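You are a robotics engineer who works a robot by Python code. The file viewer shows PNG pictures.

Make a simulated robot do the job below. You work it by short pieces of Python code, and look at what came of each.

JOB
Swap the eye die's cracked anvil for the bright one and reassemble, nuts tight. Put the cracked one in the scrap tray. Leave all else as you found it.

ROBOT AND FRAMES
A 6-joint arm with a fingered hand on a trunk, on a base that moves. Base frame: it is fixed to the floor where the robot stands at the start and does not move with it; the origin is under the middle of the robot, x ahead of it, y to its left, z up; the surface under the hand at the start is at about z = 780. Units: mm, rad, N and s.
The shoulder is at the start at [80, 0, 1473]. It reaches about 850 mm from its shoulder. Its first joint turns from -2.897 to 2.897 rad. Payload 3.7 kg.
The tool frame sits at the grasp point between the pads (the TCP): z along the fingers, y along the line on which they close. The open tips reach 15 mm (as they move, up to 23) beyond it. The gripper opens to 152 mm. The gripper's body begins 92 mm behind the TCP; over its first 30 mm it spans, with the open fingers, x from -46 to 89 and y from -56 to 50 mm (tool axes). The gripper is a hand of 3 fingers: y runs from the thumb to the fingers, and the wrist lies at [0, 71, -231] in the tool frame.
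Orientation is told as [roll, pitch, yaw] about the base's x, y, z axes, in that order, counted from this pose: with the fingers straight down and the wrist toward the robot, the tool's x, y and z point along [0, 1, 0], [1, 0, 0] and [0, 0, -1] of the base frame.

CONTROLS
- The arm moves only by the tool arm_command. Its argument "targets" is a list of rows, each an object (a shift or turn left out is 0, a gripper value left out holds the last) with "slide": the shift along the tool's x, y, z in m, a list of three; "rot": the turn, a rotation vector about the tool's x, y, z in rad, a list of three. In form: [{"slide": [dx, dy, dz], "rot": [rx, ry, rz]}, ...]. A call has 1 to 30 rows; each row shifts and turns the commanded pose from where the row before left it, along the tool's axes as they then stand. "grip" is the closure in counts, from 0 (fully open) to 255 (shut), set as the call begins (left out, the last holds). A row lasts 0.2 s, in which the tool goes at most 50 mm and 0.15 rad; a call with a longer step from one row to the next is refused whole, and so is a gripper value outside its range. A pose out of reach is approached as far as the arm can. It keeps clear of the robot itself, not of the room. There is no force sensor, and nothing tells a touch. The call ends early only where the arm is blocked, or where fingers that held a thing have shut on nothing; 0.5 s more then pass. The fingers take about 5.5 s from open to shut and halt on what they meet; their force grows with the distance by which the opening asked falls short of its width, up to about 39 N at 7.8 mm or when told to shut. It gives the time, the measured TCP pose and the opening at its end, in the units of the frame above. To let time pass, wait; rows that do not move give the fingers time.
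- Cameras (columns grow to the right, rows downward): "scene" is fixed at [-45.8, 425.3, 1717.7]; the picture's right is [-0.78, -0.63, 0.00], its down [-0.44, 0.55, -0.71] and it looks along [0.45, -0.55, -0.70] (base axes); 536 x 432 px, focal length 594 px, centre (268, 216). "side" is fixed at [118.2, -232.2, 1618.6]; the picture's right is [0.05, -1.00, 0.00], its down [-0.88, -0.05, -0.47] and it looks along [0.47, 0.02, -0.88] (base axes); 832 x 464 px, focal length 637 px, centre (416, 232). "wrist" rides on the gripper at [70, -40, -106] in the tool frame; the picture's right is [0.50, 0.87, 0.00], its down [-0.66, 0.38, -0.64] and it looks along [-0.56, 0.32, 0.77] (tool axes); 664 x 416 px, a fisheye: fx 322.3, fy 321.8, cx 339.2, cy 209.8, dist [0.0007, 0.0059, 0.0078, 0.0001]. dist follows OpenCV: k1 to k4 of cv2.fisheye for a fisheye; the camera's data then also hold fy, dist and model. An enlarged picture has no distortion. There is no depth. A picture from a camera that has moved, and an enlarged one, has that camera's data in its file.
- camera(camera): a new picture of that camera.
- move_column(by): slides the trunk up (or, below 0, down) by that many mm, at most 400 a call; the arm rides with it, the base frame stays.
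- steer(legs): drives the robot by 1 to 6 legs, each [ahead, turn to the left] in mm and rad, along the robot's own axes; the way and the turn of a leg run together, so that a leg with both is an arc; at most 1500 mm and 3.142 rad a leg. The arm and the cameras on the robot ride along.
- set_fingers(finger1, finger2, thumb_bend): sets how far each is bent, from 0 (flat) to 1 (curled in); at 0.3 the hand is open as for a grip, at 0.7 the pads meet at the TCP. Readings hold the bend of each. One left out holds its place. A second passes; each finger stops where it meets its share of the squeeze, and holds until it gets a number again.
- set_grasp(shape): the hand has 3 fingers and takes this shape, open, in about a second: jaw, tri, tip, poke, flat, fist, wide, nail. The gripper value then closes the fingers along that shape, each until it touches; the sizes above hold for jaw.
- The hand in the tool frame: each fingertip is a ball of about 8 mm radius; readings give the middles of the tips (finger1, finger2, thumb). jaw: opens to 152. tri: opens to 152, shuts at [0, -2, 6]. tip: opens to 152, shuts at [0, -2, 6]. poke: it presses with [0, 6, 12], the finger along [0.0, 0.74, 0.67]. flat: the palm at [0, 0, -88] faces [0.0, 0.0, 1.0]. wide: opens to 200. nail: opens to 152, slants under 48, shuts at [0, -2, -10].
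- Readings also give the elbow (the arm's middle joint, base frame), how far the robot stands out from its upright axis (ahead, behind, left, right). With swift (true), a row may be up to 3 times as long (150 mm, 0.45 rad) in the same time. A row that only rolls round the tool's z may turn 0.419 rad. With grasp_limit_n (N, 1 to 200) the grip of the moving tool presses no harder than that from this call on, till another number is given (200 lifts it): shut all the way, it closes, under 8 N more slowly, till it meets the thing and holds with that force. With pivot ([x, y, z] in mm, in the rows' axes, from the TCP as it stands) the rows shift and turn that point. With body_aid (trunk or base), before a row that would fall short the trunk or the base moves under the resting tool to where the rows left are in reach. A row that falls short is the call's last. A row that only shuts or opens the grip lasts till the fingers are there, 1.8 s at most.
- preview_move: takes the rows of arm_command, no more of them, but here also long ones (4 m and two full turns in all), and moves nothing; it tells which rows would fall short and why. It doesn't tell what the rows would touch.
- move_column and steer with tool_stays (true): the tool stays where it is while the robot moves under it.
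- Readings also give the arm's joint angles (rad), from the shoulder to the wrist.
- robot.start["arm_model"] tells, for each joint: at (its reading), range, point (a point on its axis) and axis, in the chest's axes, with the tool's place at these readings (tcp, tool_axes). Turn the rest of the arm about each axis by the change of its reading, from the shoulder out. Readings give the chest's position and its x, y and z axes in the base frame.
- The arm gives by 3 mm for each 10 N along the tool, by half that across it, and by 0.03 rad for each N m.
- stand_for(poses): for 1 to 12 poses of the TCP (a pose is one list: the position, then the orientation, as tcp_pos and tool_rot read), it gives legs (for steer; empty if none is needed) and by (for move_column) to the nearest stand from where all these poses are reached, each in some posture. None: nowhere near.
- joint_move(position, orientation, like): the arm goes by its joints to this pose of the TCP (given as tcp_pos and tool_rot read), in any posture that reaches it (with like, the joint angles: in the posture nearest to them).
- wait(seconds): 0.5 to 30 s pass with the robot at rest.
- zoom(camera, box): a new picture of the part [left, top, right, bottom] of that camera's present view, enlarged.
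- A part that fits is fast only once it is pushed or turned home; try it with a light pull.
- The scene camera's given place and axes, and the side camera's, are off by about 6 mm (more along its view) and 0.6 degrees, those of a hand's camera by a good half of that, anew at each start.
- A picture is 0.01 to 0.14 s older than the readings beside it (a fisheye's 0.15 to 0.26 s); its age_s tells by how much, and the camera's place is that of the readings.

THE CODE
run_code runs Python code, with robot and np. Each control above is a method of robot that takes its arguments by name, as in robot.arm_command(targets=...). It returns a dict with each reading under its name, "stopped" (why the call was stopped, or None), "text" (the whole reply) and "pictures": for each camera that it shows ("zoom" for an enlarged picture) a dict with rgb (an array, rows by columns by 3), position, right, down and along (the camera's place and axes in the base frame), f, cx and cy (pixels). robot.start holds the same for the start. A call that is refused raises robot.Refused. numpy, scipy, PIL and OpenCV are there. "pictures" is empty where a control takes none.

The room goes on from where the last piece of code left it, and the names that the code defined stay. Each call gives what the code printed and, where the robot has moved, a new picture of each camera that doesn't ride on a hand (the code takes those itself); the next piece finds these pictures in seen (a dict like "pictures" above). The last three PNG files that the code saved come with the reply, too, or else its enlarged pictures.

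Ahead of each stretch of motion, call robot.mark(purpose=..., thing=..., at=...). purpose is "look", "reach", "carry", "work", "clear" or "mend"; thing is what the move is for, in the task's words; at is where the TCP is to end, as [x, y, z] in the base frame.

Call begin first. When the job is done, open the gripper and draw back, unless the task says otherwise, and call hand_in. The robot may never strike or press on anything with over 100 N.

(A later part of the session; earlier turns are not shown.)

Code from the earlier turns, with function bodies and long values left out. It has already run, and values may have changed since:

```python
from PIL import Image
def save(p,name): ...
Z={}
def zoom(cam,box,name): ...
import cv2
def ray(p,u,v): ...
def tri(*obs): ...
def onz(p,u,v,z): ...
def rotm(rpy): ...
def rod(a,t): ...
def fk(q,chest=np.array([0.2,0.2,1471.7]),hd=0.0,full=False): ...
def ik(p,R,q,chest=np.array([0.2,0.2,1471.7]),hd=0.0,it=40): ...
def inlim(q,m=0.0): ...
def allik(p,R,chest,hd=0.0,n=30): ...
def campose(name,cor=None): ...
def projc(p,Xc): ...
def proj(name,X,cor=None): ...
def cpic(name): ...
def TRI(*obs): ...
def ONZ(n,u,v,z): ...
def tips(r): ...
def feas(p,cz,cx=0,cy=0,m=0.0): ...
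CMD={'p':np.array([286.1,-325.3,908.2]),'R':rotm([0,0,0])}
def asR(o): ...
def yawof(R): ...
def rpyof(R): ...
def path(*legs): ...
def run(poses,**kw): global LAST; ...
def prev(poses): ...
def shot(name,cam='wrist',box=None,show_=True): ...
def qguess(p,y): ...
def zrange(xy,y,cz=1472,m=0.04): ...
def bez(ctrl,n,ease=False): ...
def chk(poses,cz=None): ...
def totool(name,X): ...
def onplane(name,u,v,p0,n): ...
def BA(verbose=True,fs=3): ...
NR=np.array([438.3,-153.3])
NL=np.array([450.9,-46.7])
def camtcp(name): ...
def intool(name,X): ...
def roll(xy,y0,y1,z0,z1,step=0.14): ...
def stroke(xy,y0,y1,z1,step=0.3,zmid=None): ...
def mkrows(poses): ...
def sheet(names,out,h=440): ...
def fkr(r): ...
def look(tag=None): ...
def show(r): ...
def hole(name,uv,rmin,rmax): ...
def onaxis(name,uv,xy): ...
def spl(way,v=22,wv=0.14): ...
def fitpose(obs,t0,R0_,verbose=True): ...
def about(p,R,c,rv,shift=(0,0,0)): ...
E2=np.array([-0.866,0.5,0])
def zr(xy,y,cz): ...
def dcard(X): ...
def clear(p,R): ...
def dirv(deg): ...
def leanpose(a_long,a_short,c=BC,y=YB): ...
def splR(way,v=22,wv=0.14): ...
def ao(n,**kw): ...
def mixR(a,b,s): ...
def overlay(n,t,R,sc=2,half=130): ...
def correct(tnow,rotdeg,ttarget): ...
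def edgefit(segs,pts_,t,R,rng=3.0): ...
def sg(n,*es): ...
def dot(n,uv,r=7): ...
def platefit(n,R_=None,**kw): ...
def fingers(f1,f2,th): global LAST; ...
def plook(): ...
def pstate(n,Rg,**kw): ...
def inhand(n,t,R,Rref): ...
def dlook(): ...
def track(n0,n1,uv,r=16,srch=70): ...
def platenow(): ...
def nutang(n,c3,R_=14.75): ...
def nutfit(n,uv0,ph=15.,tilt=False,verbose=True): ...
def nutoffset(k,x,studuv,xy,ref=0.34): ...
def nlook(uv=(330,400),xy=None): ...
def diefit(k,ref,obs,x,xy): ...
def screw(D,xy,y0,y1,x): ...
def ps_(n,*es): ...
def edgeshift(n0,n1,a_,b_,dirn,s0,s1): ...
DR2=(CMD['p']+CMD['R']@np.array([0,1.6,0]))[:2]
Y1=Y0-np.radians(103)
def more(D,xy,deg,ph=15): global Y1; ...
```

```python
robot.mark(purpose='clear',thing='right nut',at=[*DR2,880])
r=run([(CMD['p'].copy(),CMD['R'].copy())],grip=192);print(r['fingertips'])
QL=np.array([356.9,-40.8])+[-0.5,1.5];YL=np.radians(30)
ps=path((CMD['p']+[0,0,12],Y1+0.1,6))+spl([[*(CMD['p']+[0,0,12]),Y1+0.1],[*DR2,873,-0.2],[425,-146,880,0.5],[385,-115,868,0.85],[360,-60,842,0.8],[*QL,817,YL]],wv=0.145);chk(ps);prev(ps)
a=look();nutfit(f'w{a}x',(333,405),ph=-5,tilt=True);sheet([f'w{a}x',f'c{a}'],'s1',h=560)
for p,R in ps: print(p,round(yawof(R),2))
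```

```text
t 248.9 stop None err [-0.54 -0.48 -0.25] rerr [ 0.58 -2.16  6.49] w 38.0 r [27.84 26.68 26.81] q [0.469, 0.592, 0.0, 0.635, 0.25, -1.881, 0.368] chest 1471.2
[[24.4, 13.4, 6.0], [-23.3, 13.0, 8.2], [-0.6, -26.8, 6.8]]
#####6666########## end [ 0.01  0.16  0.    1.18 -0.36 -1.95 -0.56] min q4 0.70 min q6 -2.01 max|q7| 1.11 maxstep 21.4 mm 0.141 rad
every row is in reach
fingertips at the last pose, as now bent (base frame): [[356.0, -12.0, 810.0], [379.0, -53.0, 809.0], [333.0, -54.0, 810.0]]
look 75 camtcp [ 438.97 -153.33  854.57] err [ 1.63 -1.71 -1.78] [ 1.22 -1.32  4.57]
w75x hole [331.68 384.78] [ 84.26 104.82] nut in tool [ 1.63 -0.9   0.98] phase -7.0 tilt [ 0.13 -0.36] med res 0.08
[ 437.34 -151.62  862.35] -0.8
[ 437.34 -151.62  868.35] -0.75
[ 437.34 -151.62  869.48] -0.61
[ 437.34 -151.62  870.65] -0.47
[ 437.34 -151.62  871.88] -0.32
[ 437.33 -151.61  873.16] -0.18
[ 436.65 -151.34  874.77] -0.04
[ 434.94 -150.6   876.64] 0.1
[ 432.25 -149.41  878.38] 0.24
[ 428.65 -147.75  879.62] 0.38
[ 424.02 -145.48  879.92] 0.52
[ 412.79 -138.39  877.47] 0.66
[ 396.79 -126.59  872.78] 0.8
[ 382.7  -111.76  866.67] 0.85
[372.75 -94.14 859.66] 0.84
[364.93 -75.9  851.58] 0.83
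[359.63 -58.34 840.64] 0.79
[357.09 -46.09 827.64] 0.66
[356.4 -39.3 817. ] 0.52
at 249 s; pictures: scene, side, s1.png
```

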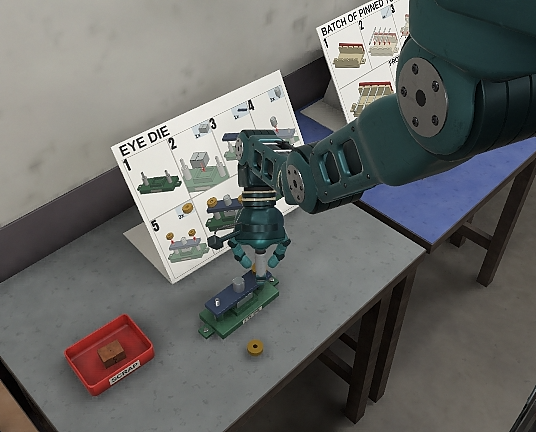

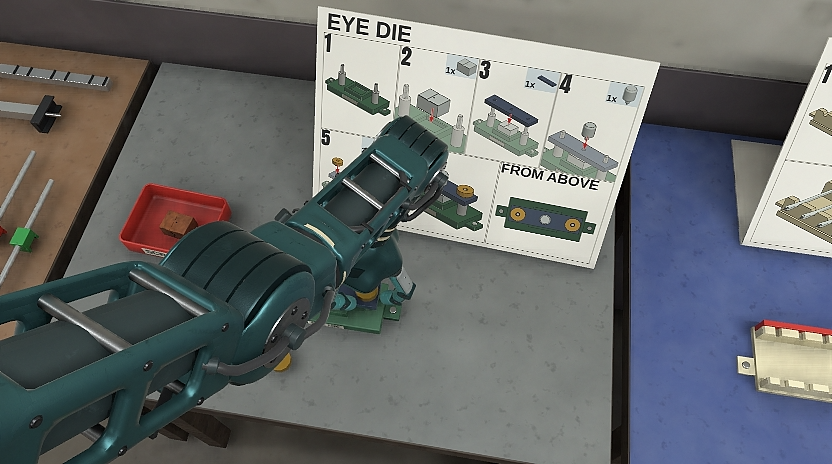

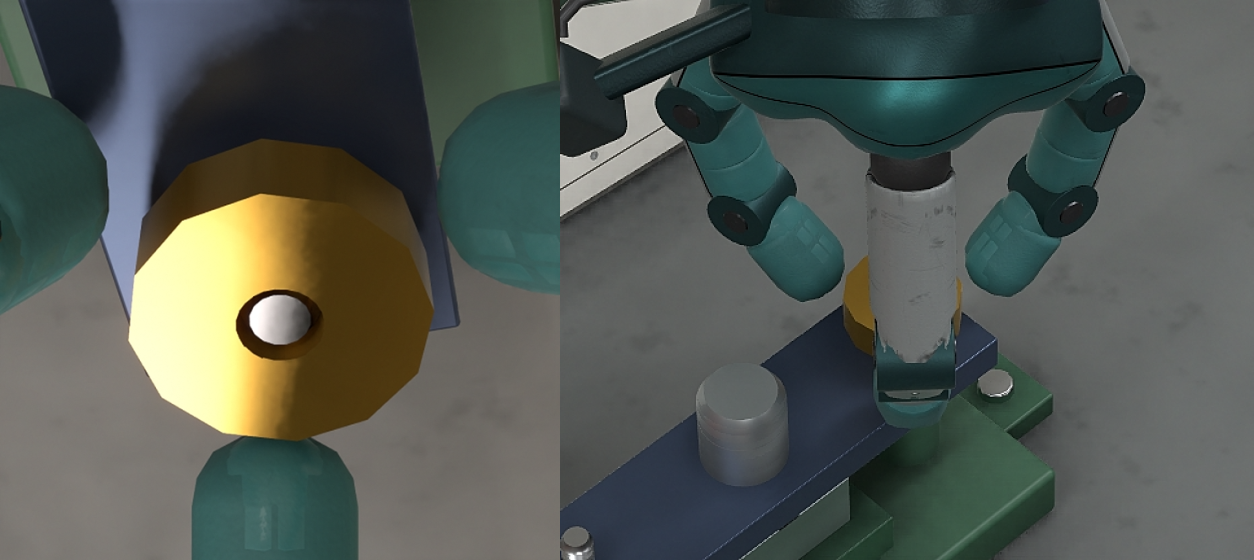

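```python
robot.mark(purpose='reach',thing='left nut',at=[*QL,798])
r=run(ps);CBOX=[212,315,302,387];a=look();x=nutfit(f'w{a}x',(325,275),tilt=True)
shot('sR',cam='side',box=[262,255,407,335]);sheet([f'w{a}x',f'c{a}'],'s1')
```

```text
t 253.1 stop None err [ 0.8 -0.3  1.5] rerr [2.23 0.14 2.4 ] w 37.9 r [27.84 26.68 26.81] q [0.014, 0.164, 0.0, 1.187, -0.363, -1.948, -0.572] chest 1471.2
look 76 camtcp [356.94 -40.88 817.57] err [ 0.54 -1.58  0.57] [ 1.03 -1.62  2.48]
w76x hole [326.03 255.1 ] [79.93 93.89] nut in tool [ 0.48 -0.91 21.94] phase 15.7 tilt [-0.04 -0.04] med res 0.01
at 253 s; pictures: scene, side, sR.png, s1.png
```

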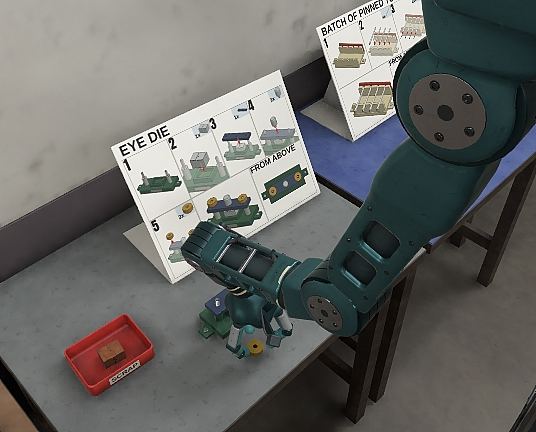

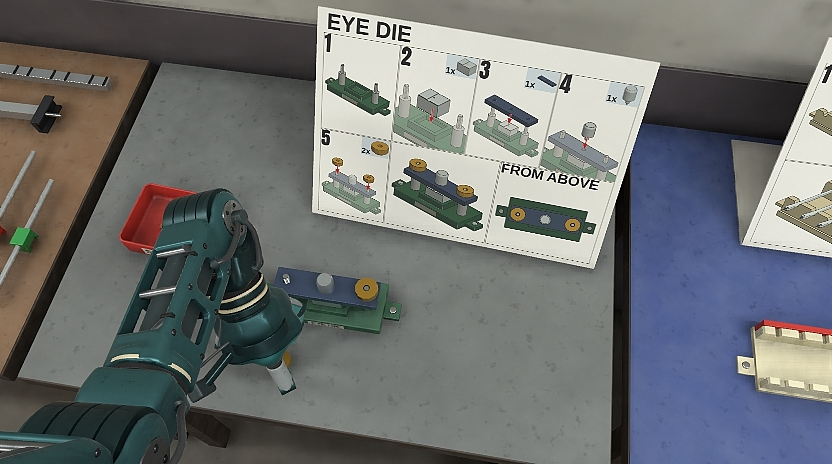

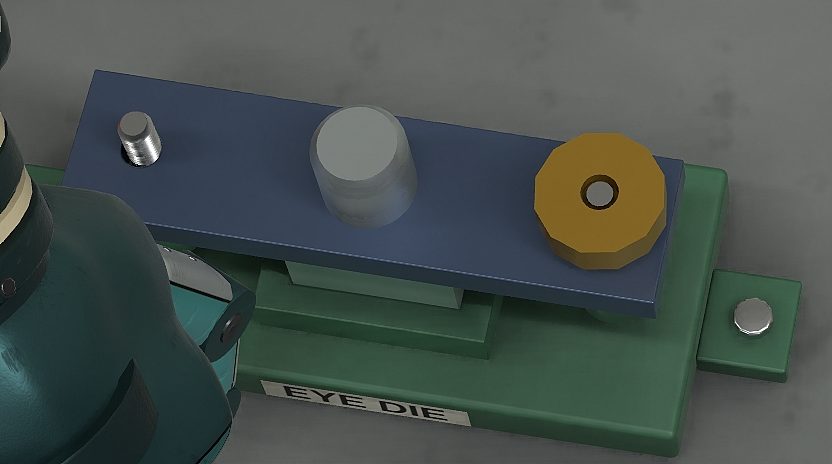

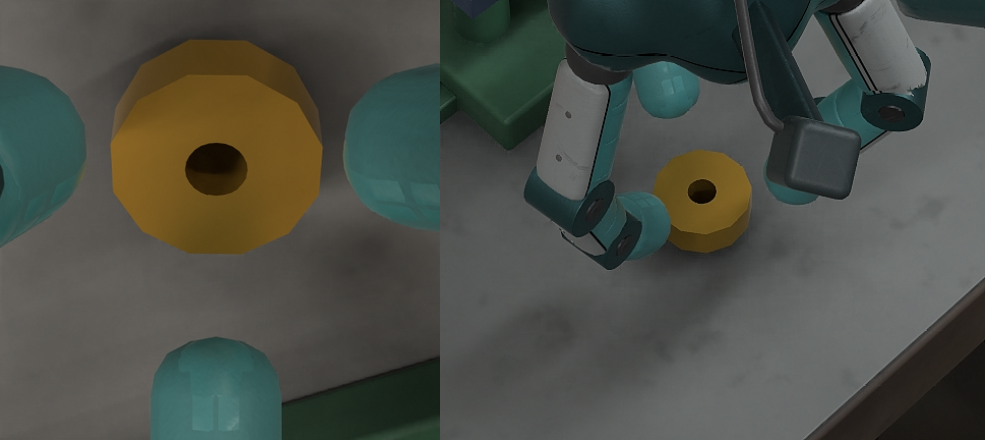

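```python
r=run(path((CMD['p']+CMD['R']@np.array([0.5,-0.5,0])+[0,0,-19.7],None,7)));a=look();x=nutfit(f'w{a}x',(324,400),tilt=True)
assert -0.3<x[2]<3.0 and np.hypot(*x[:2])<2.5
r=run([(CMD['p'].copy(),CMD['R'].copy())],grip=255,grasp_limit_n=12);print(r['fingertips']);b=look();x=nutfit(f'w{b}x',(326,400),tilt=True)
assert 21<r['grip_width']<29 and np.abs(np.degrees(x[4:])).max()<3
DL=NL+[-0.3,1.2]
ps=spl([[*CMD['p'],YL],[*CMD['p'][:2],814,YL+0.25],[368,-42,852,1.35],[410,-44,882,2.1],[*DL,878,2.74]],wv=0.145);chk(ps);prev(ps)
robot.mark(purpose='carry',thing='left nut',at=[*DL,860])
r=run(ps);CBOX=[172,260,262,332];a,x=nlook(xy=NL);save(Z[f'w{a}z'],'wz.png');save(Z[f'c{a}'],'cz.png')
```

```text
t 254.1 stop None err [-0.02  0.72 -0.1 ] rerr [2.23 0.14 2.4 ] w 37.9 r [27.84 26.68 26.81] q [0.01, 0.192, 0.0, 1.063, -0.349, -1.861, -0.532] chest 1471.2
look 77 camtcp [356.29 -38.33 796.36] err [ 0.58  0.79 -0.94] [ 0.34 -1.12  2.79]
w77x hole [327.43 402.41] [ 82.25 102.85] nut in tool [-0.95  0.21  2.3 ] phase 15.4 tilt [ 0.1  -0.37] med res 0.09
t 255.5 stop None err [-0.32  0.72 -0.4 ] rerr [2.23 0.14 2.4 ] w 25.2 r [20.19 20.22 20.5 ] q [0.01, 0.19, 0.0, 1.061, -0.349, -1.859, -0.534] chest 1471.2
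[[17.3, 10.4, 6.4], [-18.2, 8.8, 5.9], [0.1, -20.5, 6.1]]
look 78 camtcp [355.99 -38.21 796.12] err [ 0.28  0.9  -1.18] [ 1.06 -0.9   3.37]
w78x hole [320.84 397.1 ] [ 84.79 104.29] nut in tool [ 0.18 -1.04  0.9 ] phase 14.9 tilt [-0.76 -1.03] med res 0.10
################ end [ 0.06  0.02  0.    1.6  -0.27 -0.97 -2.72] min q4 1.15 min q6 -1.87 max|q7| 2.72 maxstep 10.7 mm 0.139 rad
every row is in reach
fingertips at the last pose, as now bent (base frame): [[435.0, -58.0, 871.0], [448.0, -25.0, 871.0], [469.0, -54.0, 871.0]]
t 259.2 stop None err [ 0.9 -1.5 -2. ] rerr [-3.68  1.56  4.  ] w 25.2 r [20.19 20.01 20.5 ] q [0.061, 0.028, 0.0, 1.585, -0.265, -0.962, -2.726] chest 1471.2
look 79 camtcp [452.14 -47.87 875.06] err [ 1.54 -2.37 -2.94] [-2.    1.6   2.94]
w79x hole [322.32 396.6 ] [ 83.87 104.36] nut in tool [ 0.25 -0.95  0.93] phase 14.8 tilt [-0.49 -0.25] med res 0.14
scene [264.48 184.8 ] [21.6  28.51] (np.float64(875.94), np.float64(-0.04))
at 259 s; pictures: scene, side, wz.png, cz.png
```

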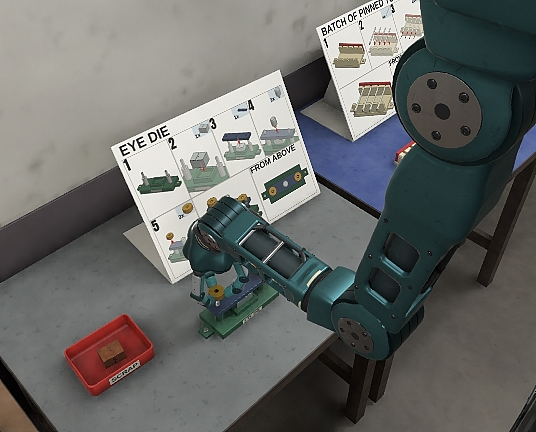

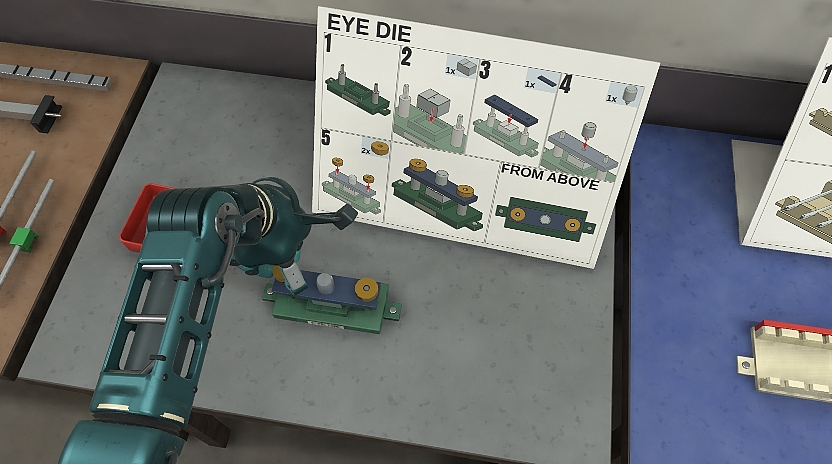

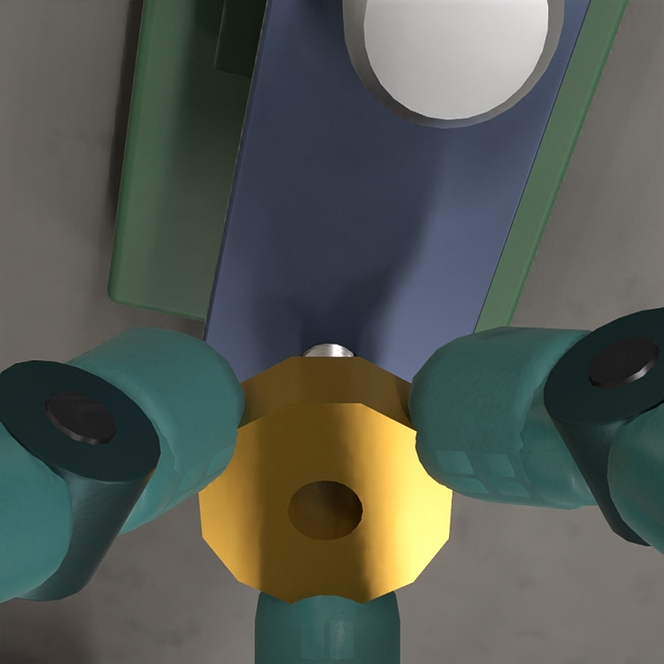

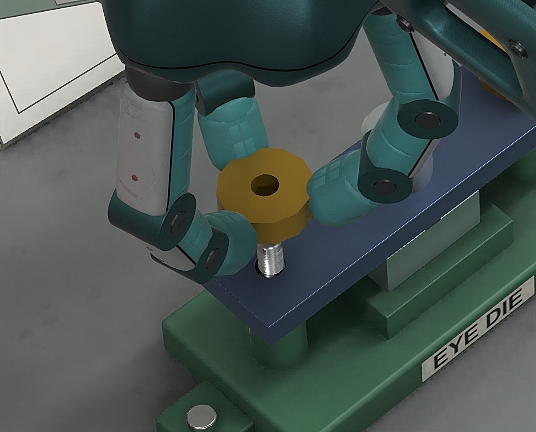

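```python
off=nutoffset(79,x,(329,365),NL,ref=0.31)
tc,Rc=camtcp('w79x');top=tc+Rc@x[:3];sb=ONZ('w79z',329,343.5,837.3)+3.9*(Rc@E2);print('stud by its near edge',top-sb)
Image.fromarray(cv2.resize(np.asarray(Z['w79z']['rgb']).astype(np.uint8)[320:390,280:380],None,fx=8,fy=8,interpolation=cv2.INTER_CUBIC)).save('o.png')
```

```text
wrist lat -0.33000421464016677 [-0.99 -0.12] scene lat -0.35 [0.69 0.72] z if on axis 875.94 -> top offset [ 0.45 -0.91] bottom [ 0.33 -0.83] z by wrist 874.1263122297489
stud by its near edge [ 0.72 -3.09 36.83]
at 259 s; pictures: o.png
```

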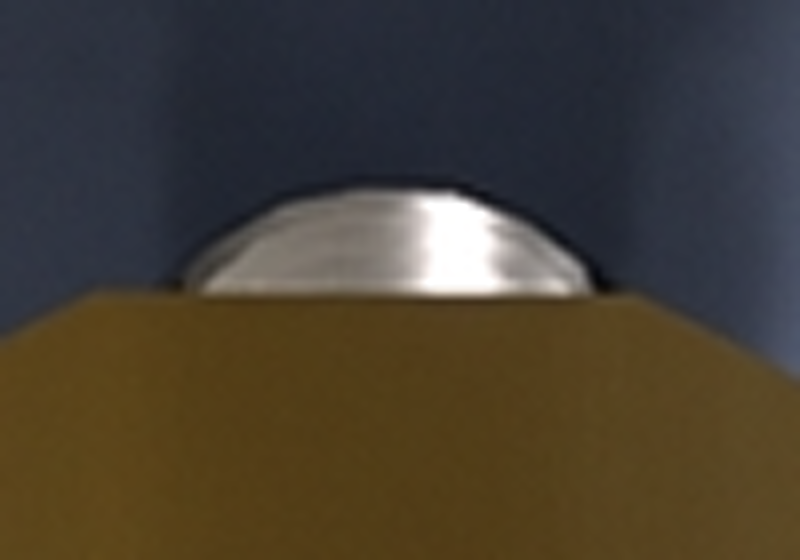

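```python
shot('s79',cam='side',box=[215,235,353,312],show_=False)
def drawnut(n,c3,ph,col,im,sc):
    a_=np.radians(ph+np.arange(13)*30)
    for dz in (0,-10):
        uv=(proj(n,np.array(c3)+np.c_[14.8*np.cos(a_),14.8*np.sin(a_),0*a_+dz])+.5)*sc-.5;cv2.polylines(im,[(uv*16).astype(np.int32)],False,col,1,cv2.LINE_AA,4)
sc=4;im=cv2.resize(np.asarray(Z['s79']['rgb']).astype(np.uint8),None,fx=sc,fy=sc,interpolation=cv2.INTER_CUBIC).copy()
drawnut('s79',[450.76+.45,-46.34-.9,874.4],22,(255,0,0),im,sc)
c=(proj('s79',[451,-47,870])[0]*sc).astype(int);Image.fromarray(im[c[1]-400:c[1]+400,c[0]-450:c[0]+450]).save('o.png')
tc,Rc=camtcp('w61x');print('R case',tc+Rc@np.array([-0.04,0.41,1.65])-(ONZ('w61z',342,338.5,837.3)+4.3*(Rc@E2)))
```

```text
R case [ 0.56 -1.26 35.  ]
at 259 s; pictures: o.png
```

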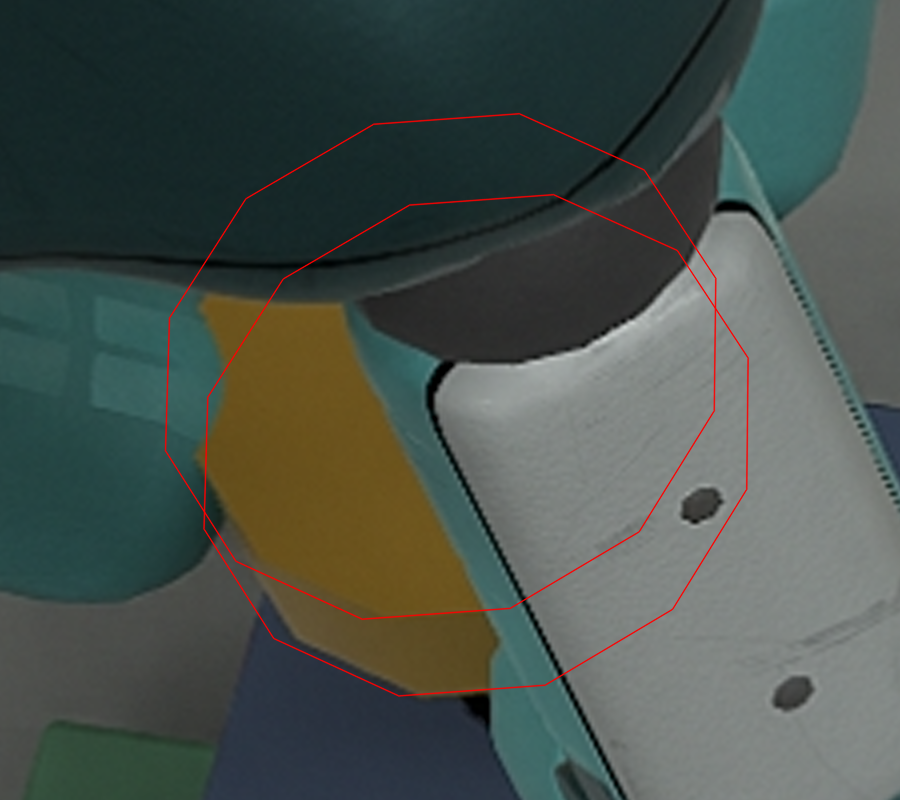

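```python
uvs=proj('s79',[450.76+.45,-46.34-.9,874.4])[0]+[27/4,0.5/4]
X=TRI(('s79',*uvs),('c79',264.48,184.8));Xref=TRI(('sd',172.35,121.35),('cd',157.37,210.4));print(X,Xref,X[0]-Xref[0])
d0=X[0]-Xref[0]
r=run(path((CMD['p']+[-0.8*d0[0],-0.85*d0[1],-(d0[2]-17.0)],None,2)));a,x=nlook(xy=NL)
def sidenut(k,guess):
    shot(f's{k}',cam='side',box=[215,235,353,312],show_=False)
    sc=4;im=cv2.resize(np.asarray(Z[f's{k}']['rgb']).astype(np.uint8),None,fx=sc,fy=sc,interpolation=cv2.INTER_CUBIC).copy();drawnut(f's{k}',guess,22,(255,0,0),im,sc)
    c=(proj(f's{k}',guess)[0]*sc).astype(int);Image.fromarray(im[c[1]-380:c[1]+420,c[0]-450:c[0]+450]).save('o.png')
c,ax=hole(f'c{a}',(264,196),5,21);z,lat=onaxis(f'c{a}',c,NL);g=[450.76,-46.34,z-0.3];print(c,z,lat);sidenut(a,g)
```

```text
(array([452.15, -48.26, 873.13]), array([0.31, 0.31])) (array([450.83, -46.38, 852.68]), array([0.22, 0.22])) [ 1.32 -1.88 20.45]
t 260.1 stop None err [ 0.16 -0.2  -0.65] rerr [-3.29  2.49 -1.  ] w 25.2 r [20.19 20.01 20.5 ] q [0.054, 0.023, 0.0, 1.58, -0.274, -0.953, -2.71] chest 1471.2
look 80 camtcp [449.83 -45.45 872.06] err [ 0.28 -1.55 -2.49] [-2.06  2.63  0.48]
w80x hole [322.39 396.65] [ 84.01 104.39] nut in tool [ 0.2  -0.93  1.  ] phase 14.8 tilt [-0.54 -0.31] med res 0.12
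scene [265.42 198.73] [21.92 28.32] (np.float64(869.25), np.float64(0.06))
[265.43 198.79] 869.22 0.06
at 260 s; pictures: scene, side, o.png
```

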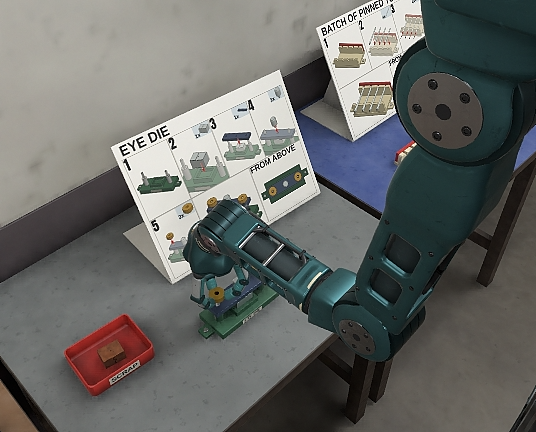

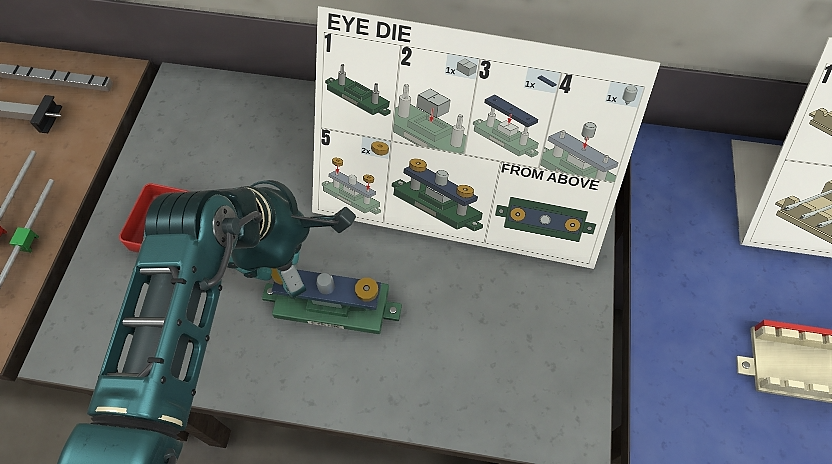

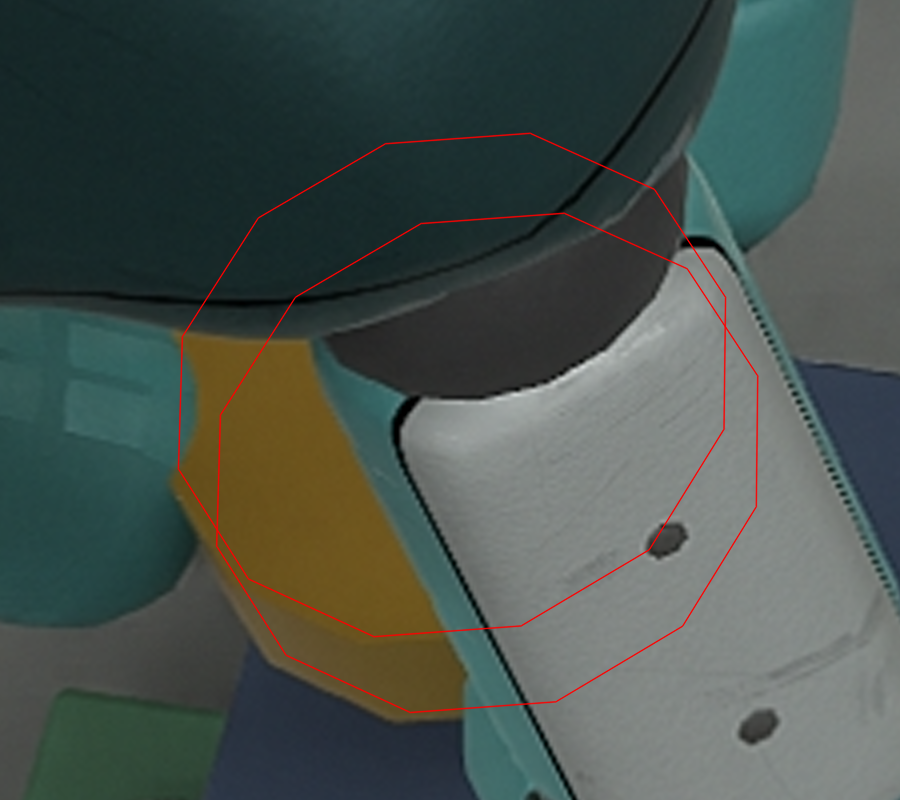

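```python
X=TRI(('s80',*(proj('s80',g)[0]+[-11/4,9/4])),('c80',265.43,198.79));d0=X[0]-Xref[0];print(X,d0)
p0=CMD['p']+[-0.7*d0[0],-0.7*d0[1],0]
r=run(path((p0+[0,0,-1.5],None,1.5),(p0+[0,0,-6],None,1.5)));a,x=nlook(xy=NL)
assert x[2]>-0.3 and np.abs(np.degrees(x[4:])).max()<2.5
r=run(path((p0+[0,0,-(d0[2]-3.6)],None,2.7)));print(r['fingertips']);a,x=nlook(xy=NL);sheet([f'w{a}x',f'c{a}'],'s1',h=600)
```

```text
(array([450.  , -46.08, 870.21]), array([0.33, 0.33])) [-0.84  0.3  17.53]
t 261.6 stop None err [-0.43 -0.89 -2.15] rerr [-1.45  1.7  -1.  ] w 24.9 r [20.19 20.01 20.5 ] q [0.054, 0.026, 0.0, 1.552, -0.279, -0.929, -2.704] chest 1471.2
look 81 camtcp [450.94 -44.15 865.58] err [ 0.81 -0.04 -2.98] [0.78 1.71 0.22]
w81x hole [322.37 396.58] [ 84.13 104.43] nut in tool [ 0.27 -0.96  0.92] phase 14.8 tilt [-0.55 -0.45] med res 0.12
scene [265.79 210.34] [21.91 28.22] (np.float64(863.65), np.float64(0.28))
t 262.7 stop None err [ 0.77 -1.19 -0.82] rerr [-1.45  1.7  -1.  ] w 25.2 r [19.86 20.01 20.5 ] q [0.054, 0.03, 0.0, 1.518, -0.284, -0.901, -2.693] chest 1471.2
[[16.8, 10.6, 4.5], [-17.1, 10.4, 5.7], [0.1, -20.5, 6.1]]
look 82 camtcp [451.59 -46.83 858.19] err [ 1.46 -2.71 -2.43] [-2.66  0.3   1.47]
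w82x hole [320.44 393.56] [ 83.84 104.43] nut in tool [ 0.19 -1.11  1.33] phase 14.8 tilt [-0.03 -0.36] med res 0.12
scene [266.89 225.38] [22.18 27.92] (np.float64(856.3), np.float64(0.37))
at 263 s; pictures: scene, side, s1.png
```

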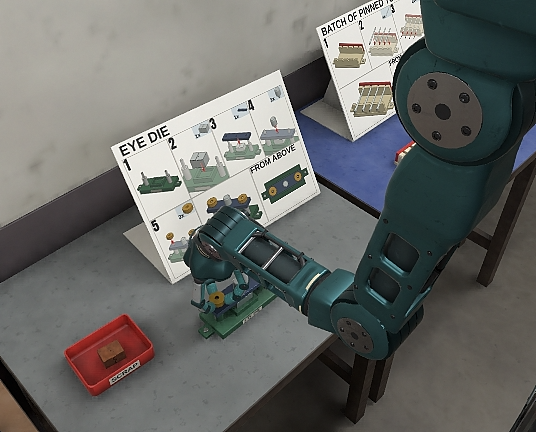

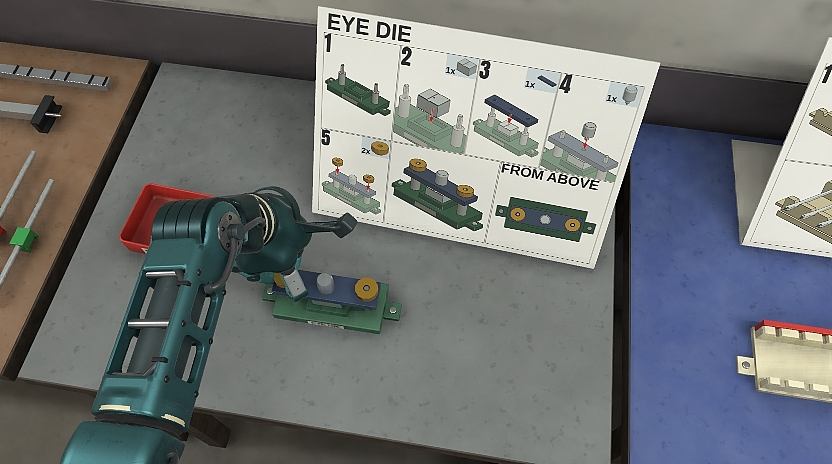

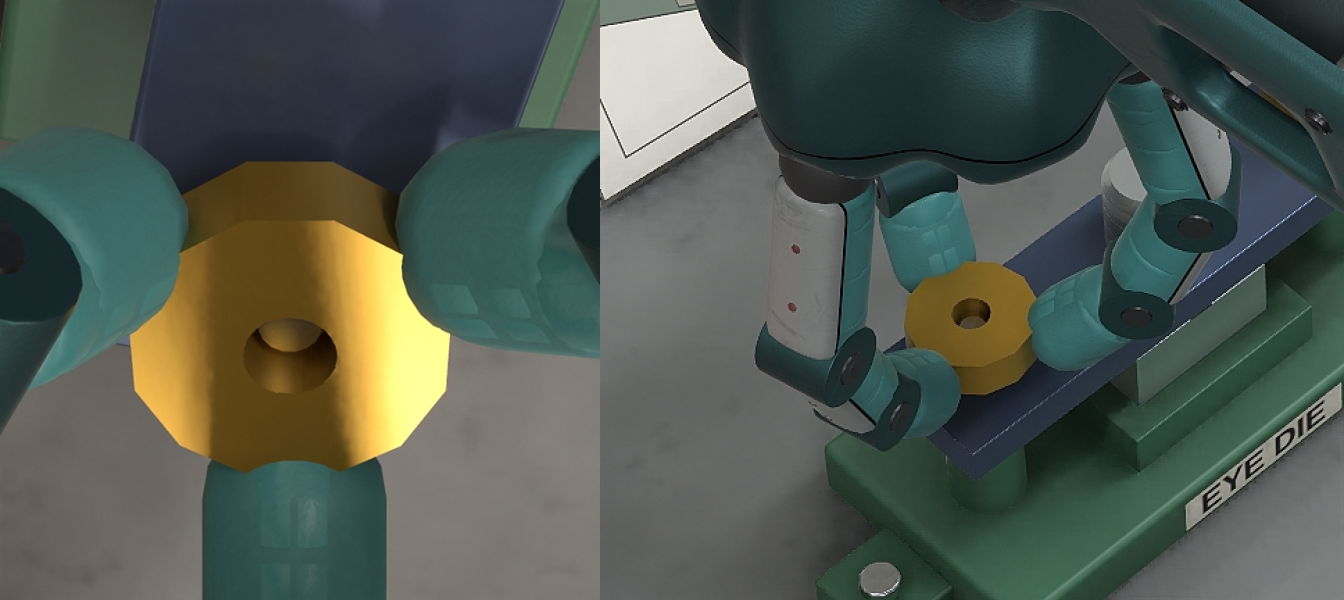

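```python
DL=CMD['p'][:2]+[0.4,0.0]
robot.mark(purpose='work',thing='left nut',at=[*DL,856])
z0=CMD['p'][2]
ps=stroke(DL,2.74,-3.02,z0-1.6,0.24,zmid=z0-1.4)[1:];chk(ps);r=run(ps)
a=look();x=nutfit(f'w{a}x',(325,400),tilt=True)
ps=stroke(DL,-3.02,2.74,z0-1.6,0.32,zmid=z0+0.6);chk(ps);r=run(ps,grip=196)
b,x=nlook(xy=NL);sheet([f'w{a}x',f'w{b}x',f'c{b}'],'s1')
```

```text
######################### end [ 0.17  0.03  0.    1.52  0.24 -0.88  2.76] min q4 0.78 min q6 -2.00 max|q7| 2.76 maxstep 1.5 mm 0.238 rad
t 268.2 stop None err [-0.03  0.11 -0.92] rerr [ 4.47 -3.47  8.01] w 25.3 r [19.86 20.01 20.5 ] q [0.18, 0.028, 0.0, 1.513, 0.26, -0.883, 2.737] chest 1471.2
look 83 camtcp [452.02 -45.89 857.7 ] err [ 1.49 -1.78 -1.32] [4.51 0.16 7.85]
w83x hole [325.2  397.86] [ 83.67 104.47] nut in tool [ 0.33 -0.74  0.83] phase 13.8 tilt [ 0.01 -0.1 ] med res 0.08
##########6########## end [ 0.05  0.03  0.    1.52 -0.28 -0.9  -2.69] min q4 0.79 min q6 -2.01 max|q7| 2.76 maxstep 2.2 mm 0.304 rad
t 273.6 stop None err [ 1.47  0.11 -1.02] rerr [ 3.54  0.69 10.  ] w 34.8 r [25.69 25.22 25.9 ] q [0.059, 0.033, 0.0, 1.51, -0.271, -0.892, -2.707] chest 1471.2
look 84 camtcp [450.78 -45.72 857.08] err [ 0.25 -1.6  -1.95] [4.56 1.07 6.83]
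w84x hole [324.74 386.74] [ 84.02 104.64] nut in tool [ 1.19 -1.27  0.98] phase 12.6 tilt [ 0.33 -0.04] med res 0.10
scene [267.34 227.55] [22.22 28.25] (np.float64(855.22), np.float64(0.29))
at 274 s; pictures: scene, side, s1.png
```

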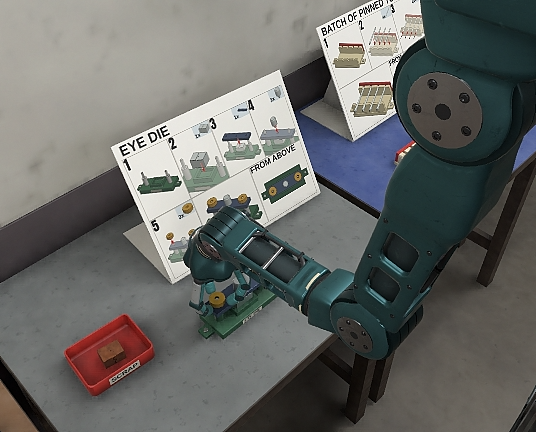

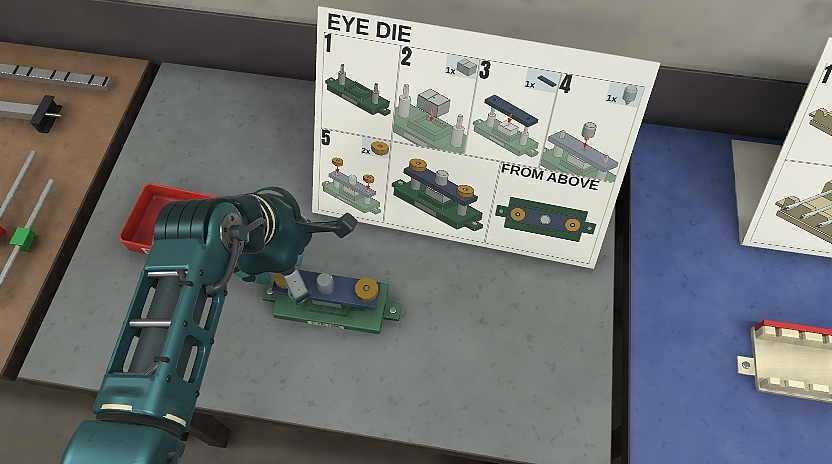

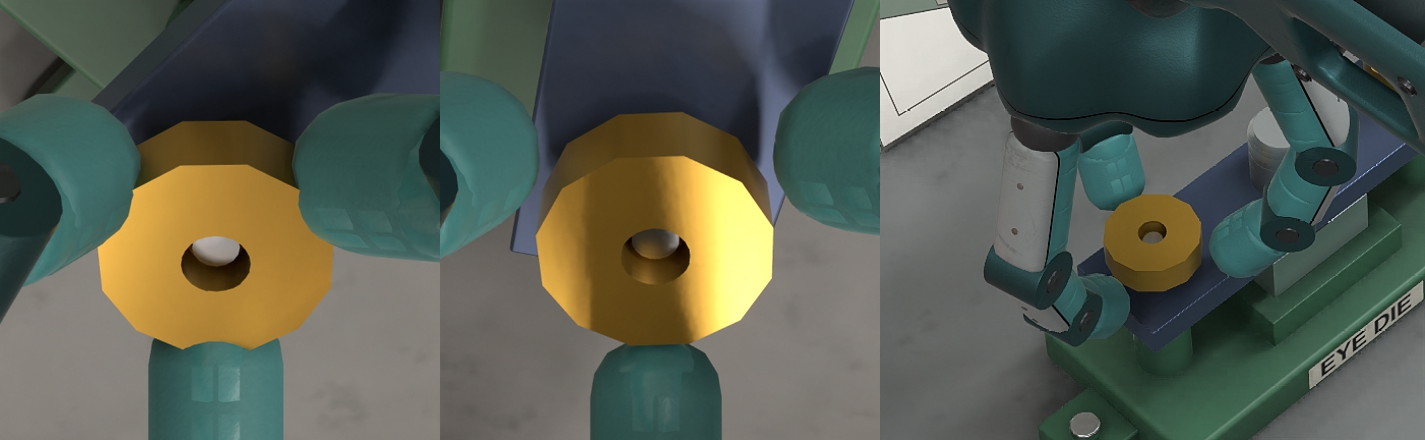

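```python
DL=(CMD['p']+CMD['R']@np.array([0.6,-0.6,0]))[:2];z0=CMD['p'][2]
run(stroke(DL,2.74,-3.02,z0-0.9,0.26),grip=255);a=look();nutfit(f'w{a}x',(326,400),tilt=True)
run(stroke(DL,-3.02,2.78,z0-0.9,0.32,zmid=z0+1.2),grip=196);b,x=nlook(xy=NL)
run(stroke(DL,2.78,-3.02,z0-2.0,0.26),grip=255);a=look();x=nutfit(f'w{a}x',(326,400),tilt=True)
Y0=-3.02+np.radians(240)+(np.radians(15.5)-x[3]);print(Y0)
run(stroke(DL,-3.02,Y0,z0-2.0,0.32,zmid=z0+0.3),grip=196);b,x=nlook(xy=NL)
sheet([f'w{a}x',f'w{b}x',f'c{b}'],'s1')
```

```text
t 279.9 stop None err [-0.45  0.4  -0.92] rerr [ 2.6  -4.72  2.  ] w 24.6 r [19.83 20.08 19.9 ] q [0.18, 0.028, 0.0, 1.508, 0.257, -0.873, 2.74] chest 1470.4
look 85 camtcp [451.52 -46.12 855.84] err [ 0.67 -1.22 -2.28] [ 3.44 -3.8   2.  ]
w85x hole [323.03 400.59] [ 83.84 104.53] nut in tool [ 0.35 -0.94  0.31] phase 13.3 tilt [ 0.19 -0.36] med res 0.09
t 285.4 stop None err [ 0.15 -0.1   0.08] rerr [ 4.91 -3.99  3.01] w 33.5 r [26.38 25.76 24.8 ] q [0.07, 0.028, 0.0, 1.515, -0.236, -0.876, -2.765] chest 1470.4
look 86 camtcp [452.02 -45.29 856.78] err [ 1.17 -0.39 -1.35] [ 5.15 -2.71  4.08]
w86x hole [326.43 400.4 ] [ 83.52 103.01] nut in tool [-0.11 -0.37  1.24] phase 15.3 tilt [ 0.33 -0.22] med res 0.06
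scene [267.46 229.97] [22.55 28.09] (np.float64(854.04), np.float64(0.32))
t 291.5 stop None err [ 1.05  0.5  -1.12] rerr [ 4.46 -3.48  2.01] w 23.3 r [18.82 20.22 19.5 ] q [0.18, 0.031, 0.0, 1.504, 0.258, -0.874, 2.74] chest 1471.0
look 87 camtcp [451.08 -45.69 855.27] err [ 0.23 -0.79 -1.75] [ 5.44 -1.57  3.6 ]
w87x hole [330.21 404.05] [ 82.84 103.47] nut in tool [-0.06 -0.05  0.91] phase 14.6 tilt [0.06 0.07] med res 0.13
1.1841792080901308
t 296.0 stop None err [ 0.05 -0.2  -1.92] rerr [ 3.16 -0.19  8.82] w 35.7 r [26.86 25.89 26.31] q [-0.049, 0.332, 0.0, 1.091, -0.63, -1.721, -1.143] chest 1471.0
look 88 camtcp [449.65 -46.4  854.35] err [-1.2  -1.5  -2.67] [ 2.85 -0.27  8.05]
w88x hole [334.53 396.37] [ 83.23 103.88] nut in tool [0.47 0.05 1.39] phase 14.8 tilt [ 0.16 -0.28] med res 0.09
scene [271.79 207.63] [ 2.93 16.25] (np.float64(864.66), np.float64(-1.6))
at 296 s; pictures: scene, side, s1.png
```

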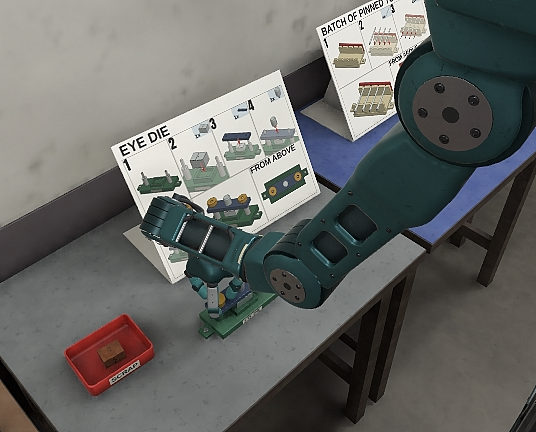

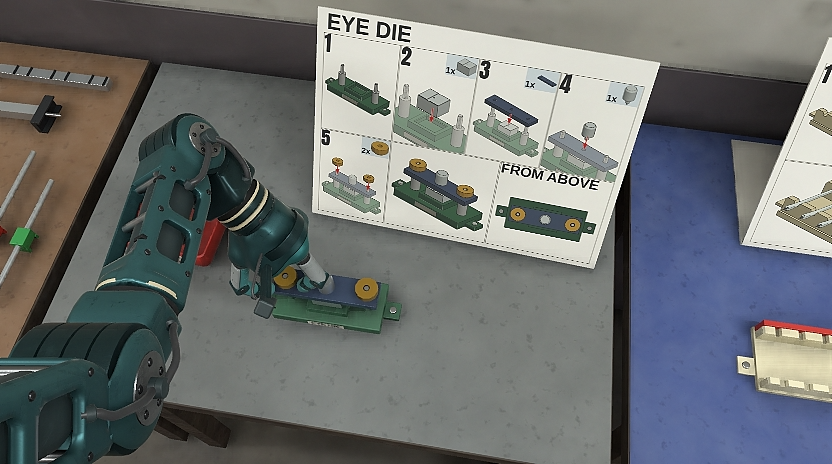

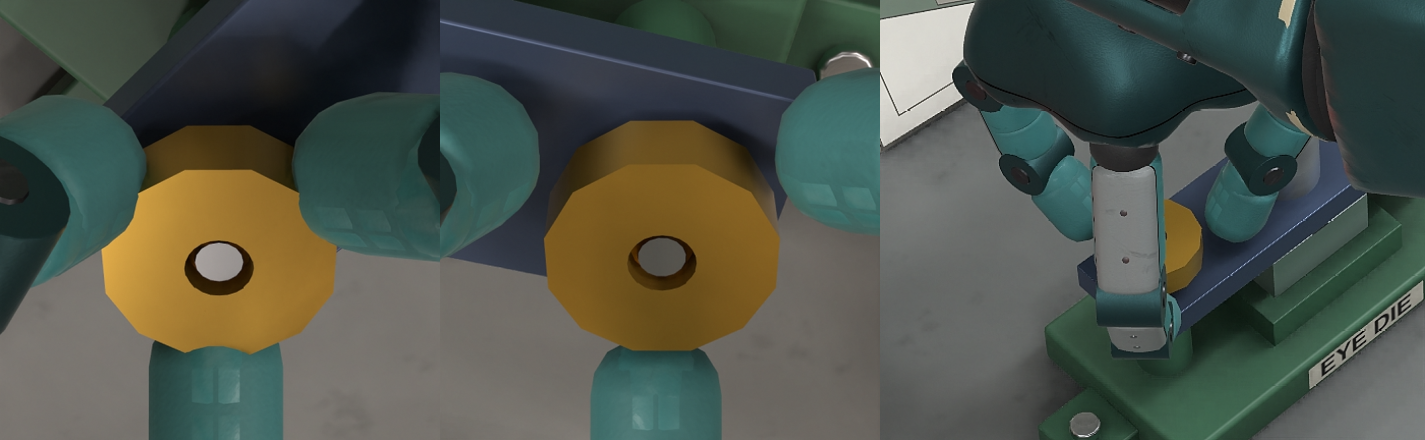

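```python
z0=CMD['p'][2];Y1=Y0-np.radians(168)
ps=[(CMD['p'].copy(),CMD['R'].copy())]+roll(DL,Y0,Y1,z0,z0-0.6,0.14);chk(ps)
r=run(ps,grip=255,grasp_limit_n=25);print(r['fingertips'])
a=look()
for p_ in (15,8,0): x=nutfit(f'w{a}x',(330,402),ph=p_,tilt=True)
c,ax=hole(f'c{a}',proj(f'c{a}',[*NL,852.6])[0],5,20);print(c,ax,onaxis(f'c{a}',c,NL))
sheet([f'w{a}x',f'c{a}'],'s1',h=560)
```

```text
###################### end [ 0.31  0.26  0.    1.21  0.69 -1.57  1.4 ] min q4 0.75 min q6 -1.98 max|q7| 1.40 maxstep 0.0 mm 0.140 rad
t 301.4 stop None err [-0.15  0.1  -2.32] rerr [ 4.15  6.38 10.98] w 25.9 r [20.08 19.6  18.8 ] q [0.311, 0.262, 0.0, 1.19, 0.689, -1.578, 1.388] chest 1471.0
[[17.3, 10.2, 5.3], [-16.8, 10.1, 5.8], [0.1, -18.8, 5.6]]
look 89 camtcp [451.87 -45.65 853.52] err [ 1.02 -0.75 -2.91] [ 2.14  6.27 11.8 ]
w89x hole [325.55 403.39] [ 82.83 104.89] nut in tool [ 0.26 -0.65  0.21] phase 9.5 tilt [ 0.15 -0.13] med res 0.12
w89x hole [325.55 403.39] [ 82.83 104.89] nut in tool [ 0.26 -0.66  0.21] phase 9.5 tilt [ 0.11 -0.11] med res 0.09
w89x hole [325.55 403.39] [ 82.83 104.89] nut in tool [ 0.76 -0.95 -0.53] phase 9.3 tilt [0.14 0.09] med res 0.14
[267.76 233.29] [22.08 27.92] (np.float64(852.39), np.float64(0.33))
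at 301 s; pictures: scene, side, s1.png
```

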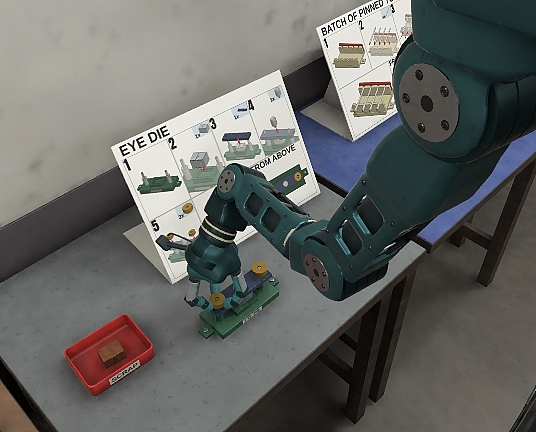

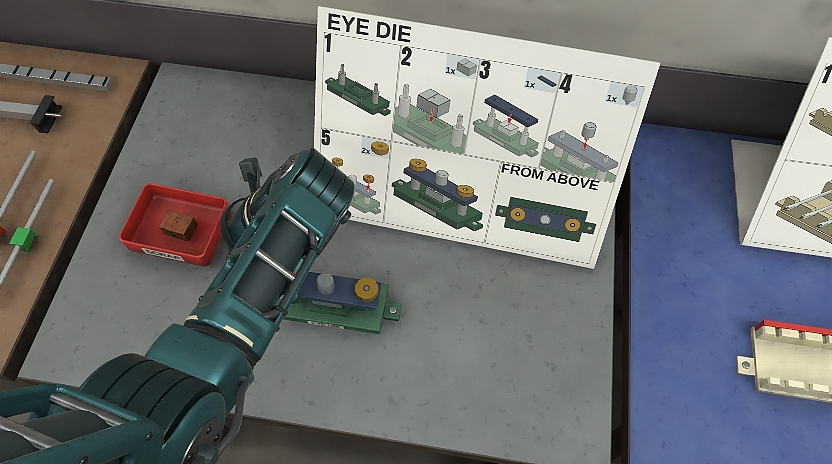

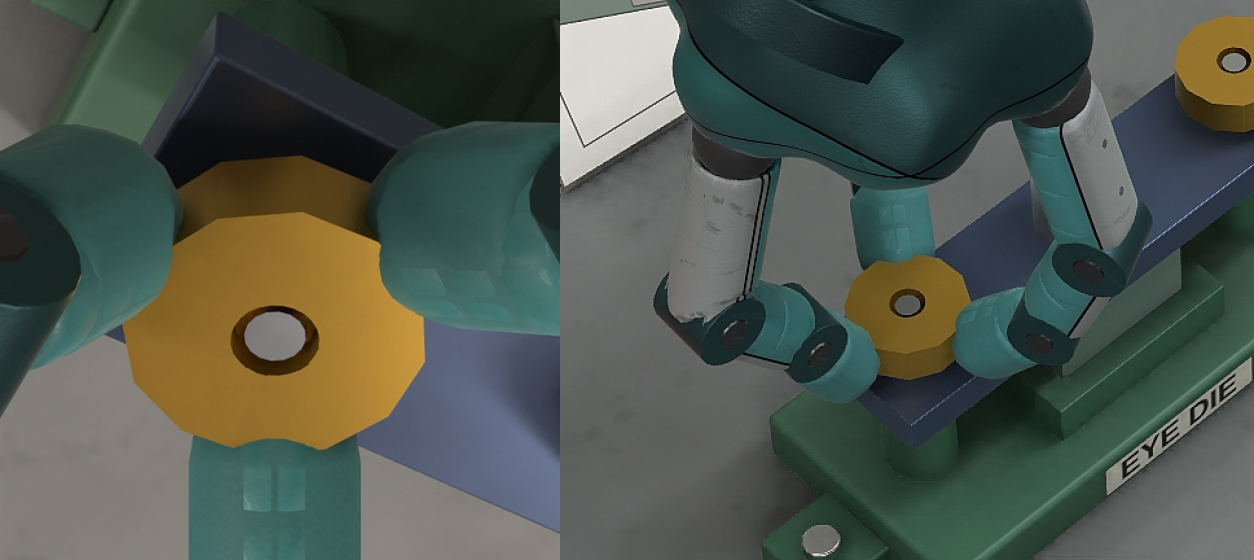

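```python
more(DL,NL,24,ph=8)
print([nutang(n,ONZ(n,267.8,233.3,852.4)) for n in ('c89','c90')])
```

```text
t 302.9 stop None err [ 0.55  2.   -2.12] rerr [ 1.66  2.5  21.85] w 25.6 r [21.31 19.6  17.7 ] q [0.302, 0.164, 0.0, 1.33, 0.691, -1.337, 1.737] chest 1471.5
[[18.0, 11.4, 6.1], [-16.8, 10.1, 5.8], [0.1, -17.7, 5.4]]
look 90 camtcp [452.66 -44.58 853.73] err [ 1.82  0.32 -2.69] [ 2.25  2.7  19.65]
w90x hole [340.41 403.55] [ 83.3  104.51] nut in tool [0.82 0.42 0.27] phase -0.3 tilt [ 0.16 -0.1 ] med res 0.10
w90x hole [340.41 403.55] [ 83.3  104.51] nut in tool [0.82 0.42 0.28] phase -0.4 tilt [ 0.16 -0.11] med res 0.10
w90x hole [340.41 403.55] [ 83.3  104.51] nut in tool [ 1.7  -0.1  -1.05] phase -4.9 tilt [0.11 0.52] med res 0.97
[267.69 233.37] [22.18 27.99] (np.float64(852.36), np.float64(0.35))
[12, 27]
at 303 s; pictures: scene, side, s90.png
```

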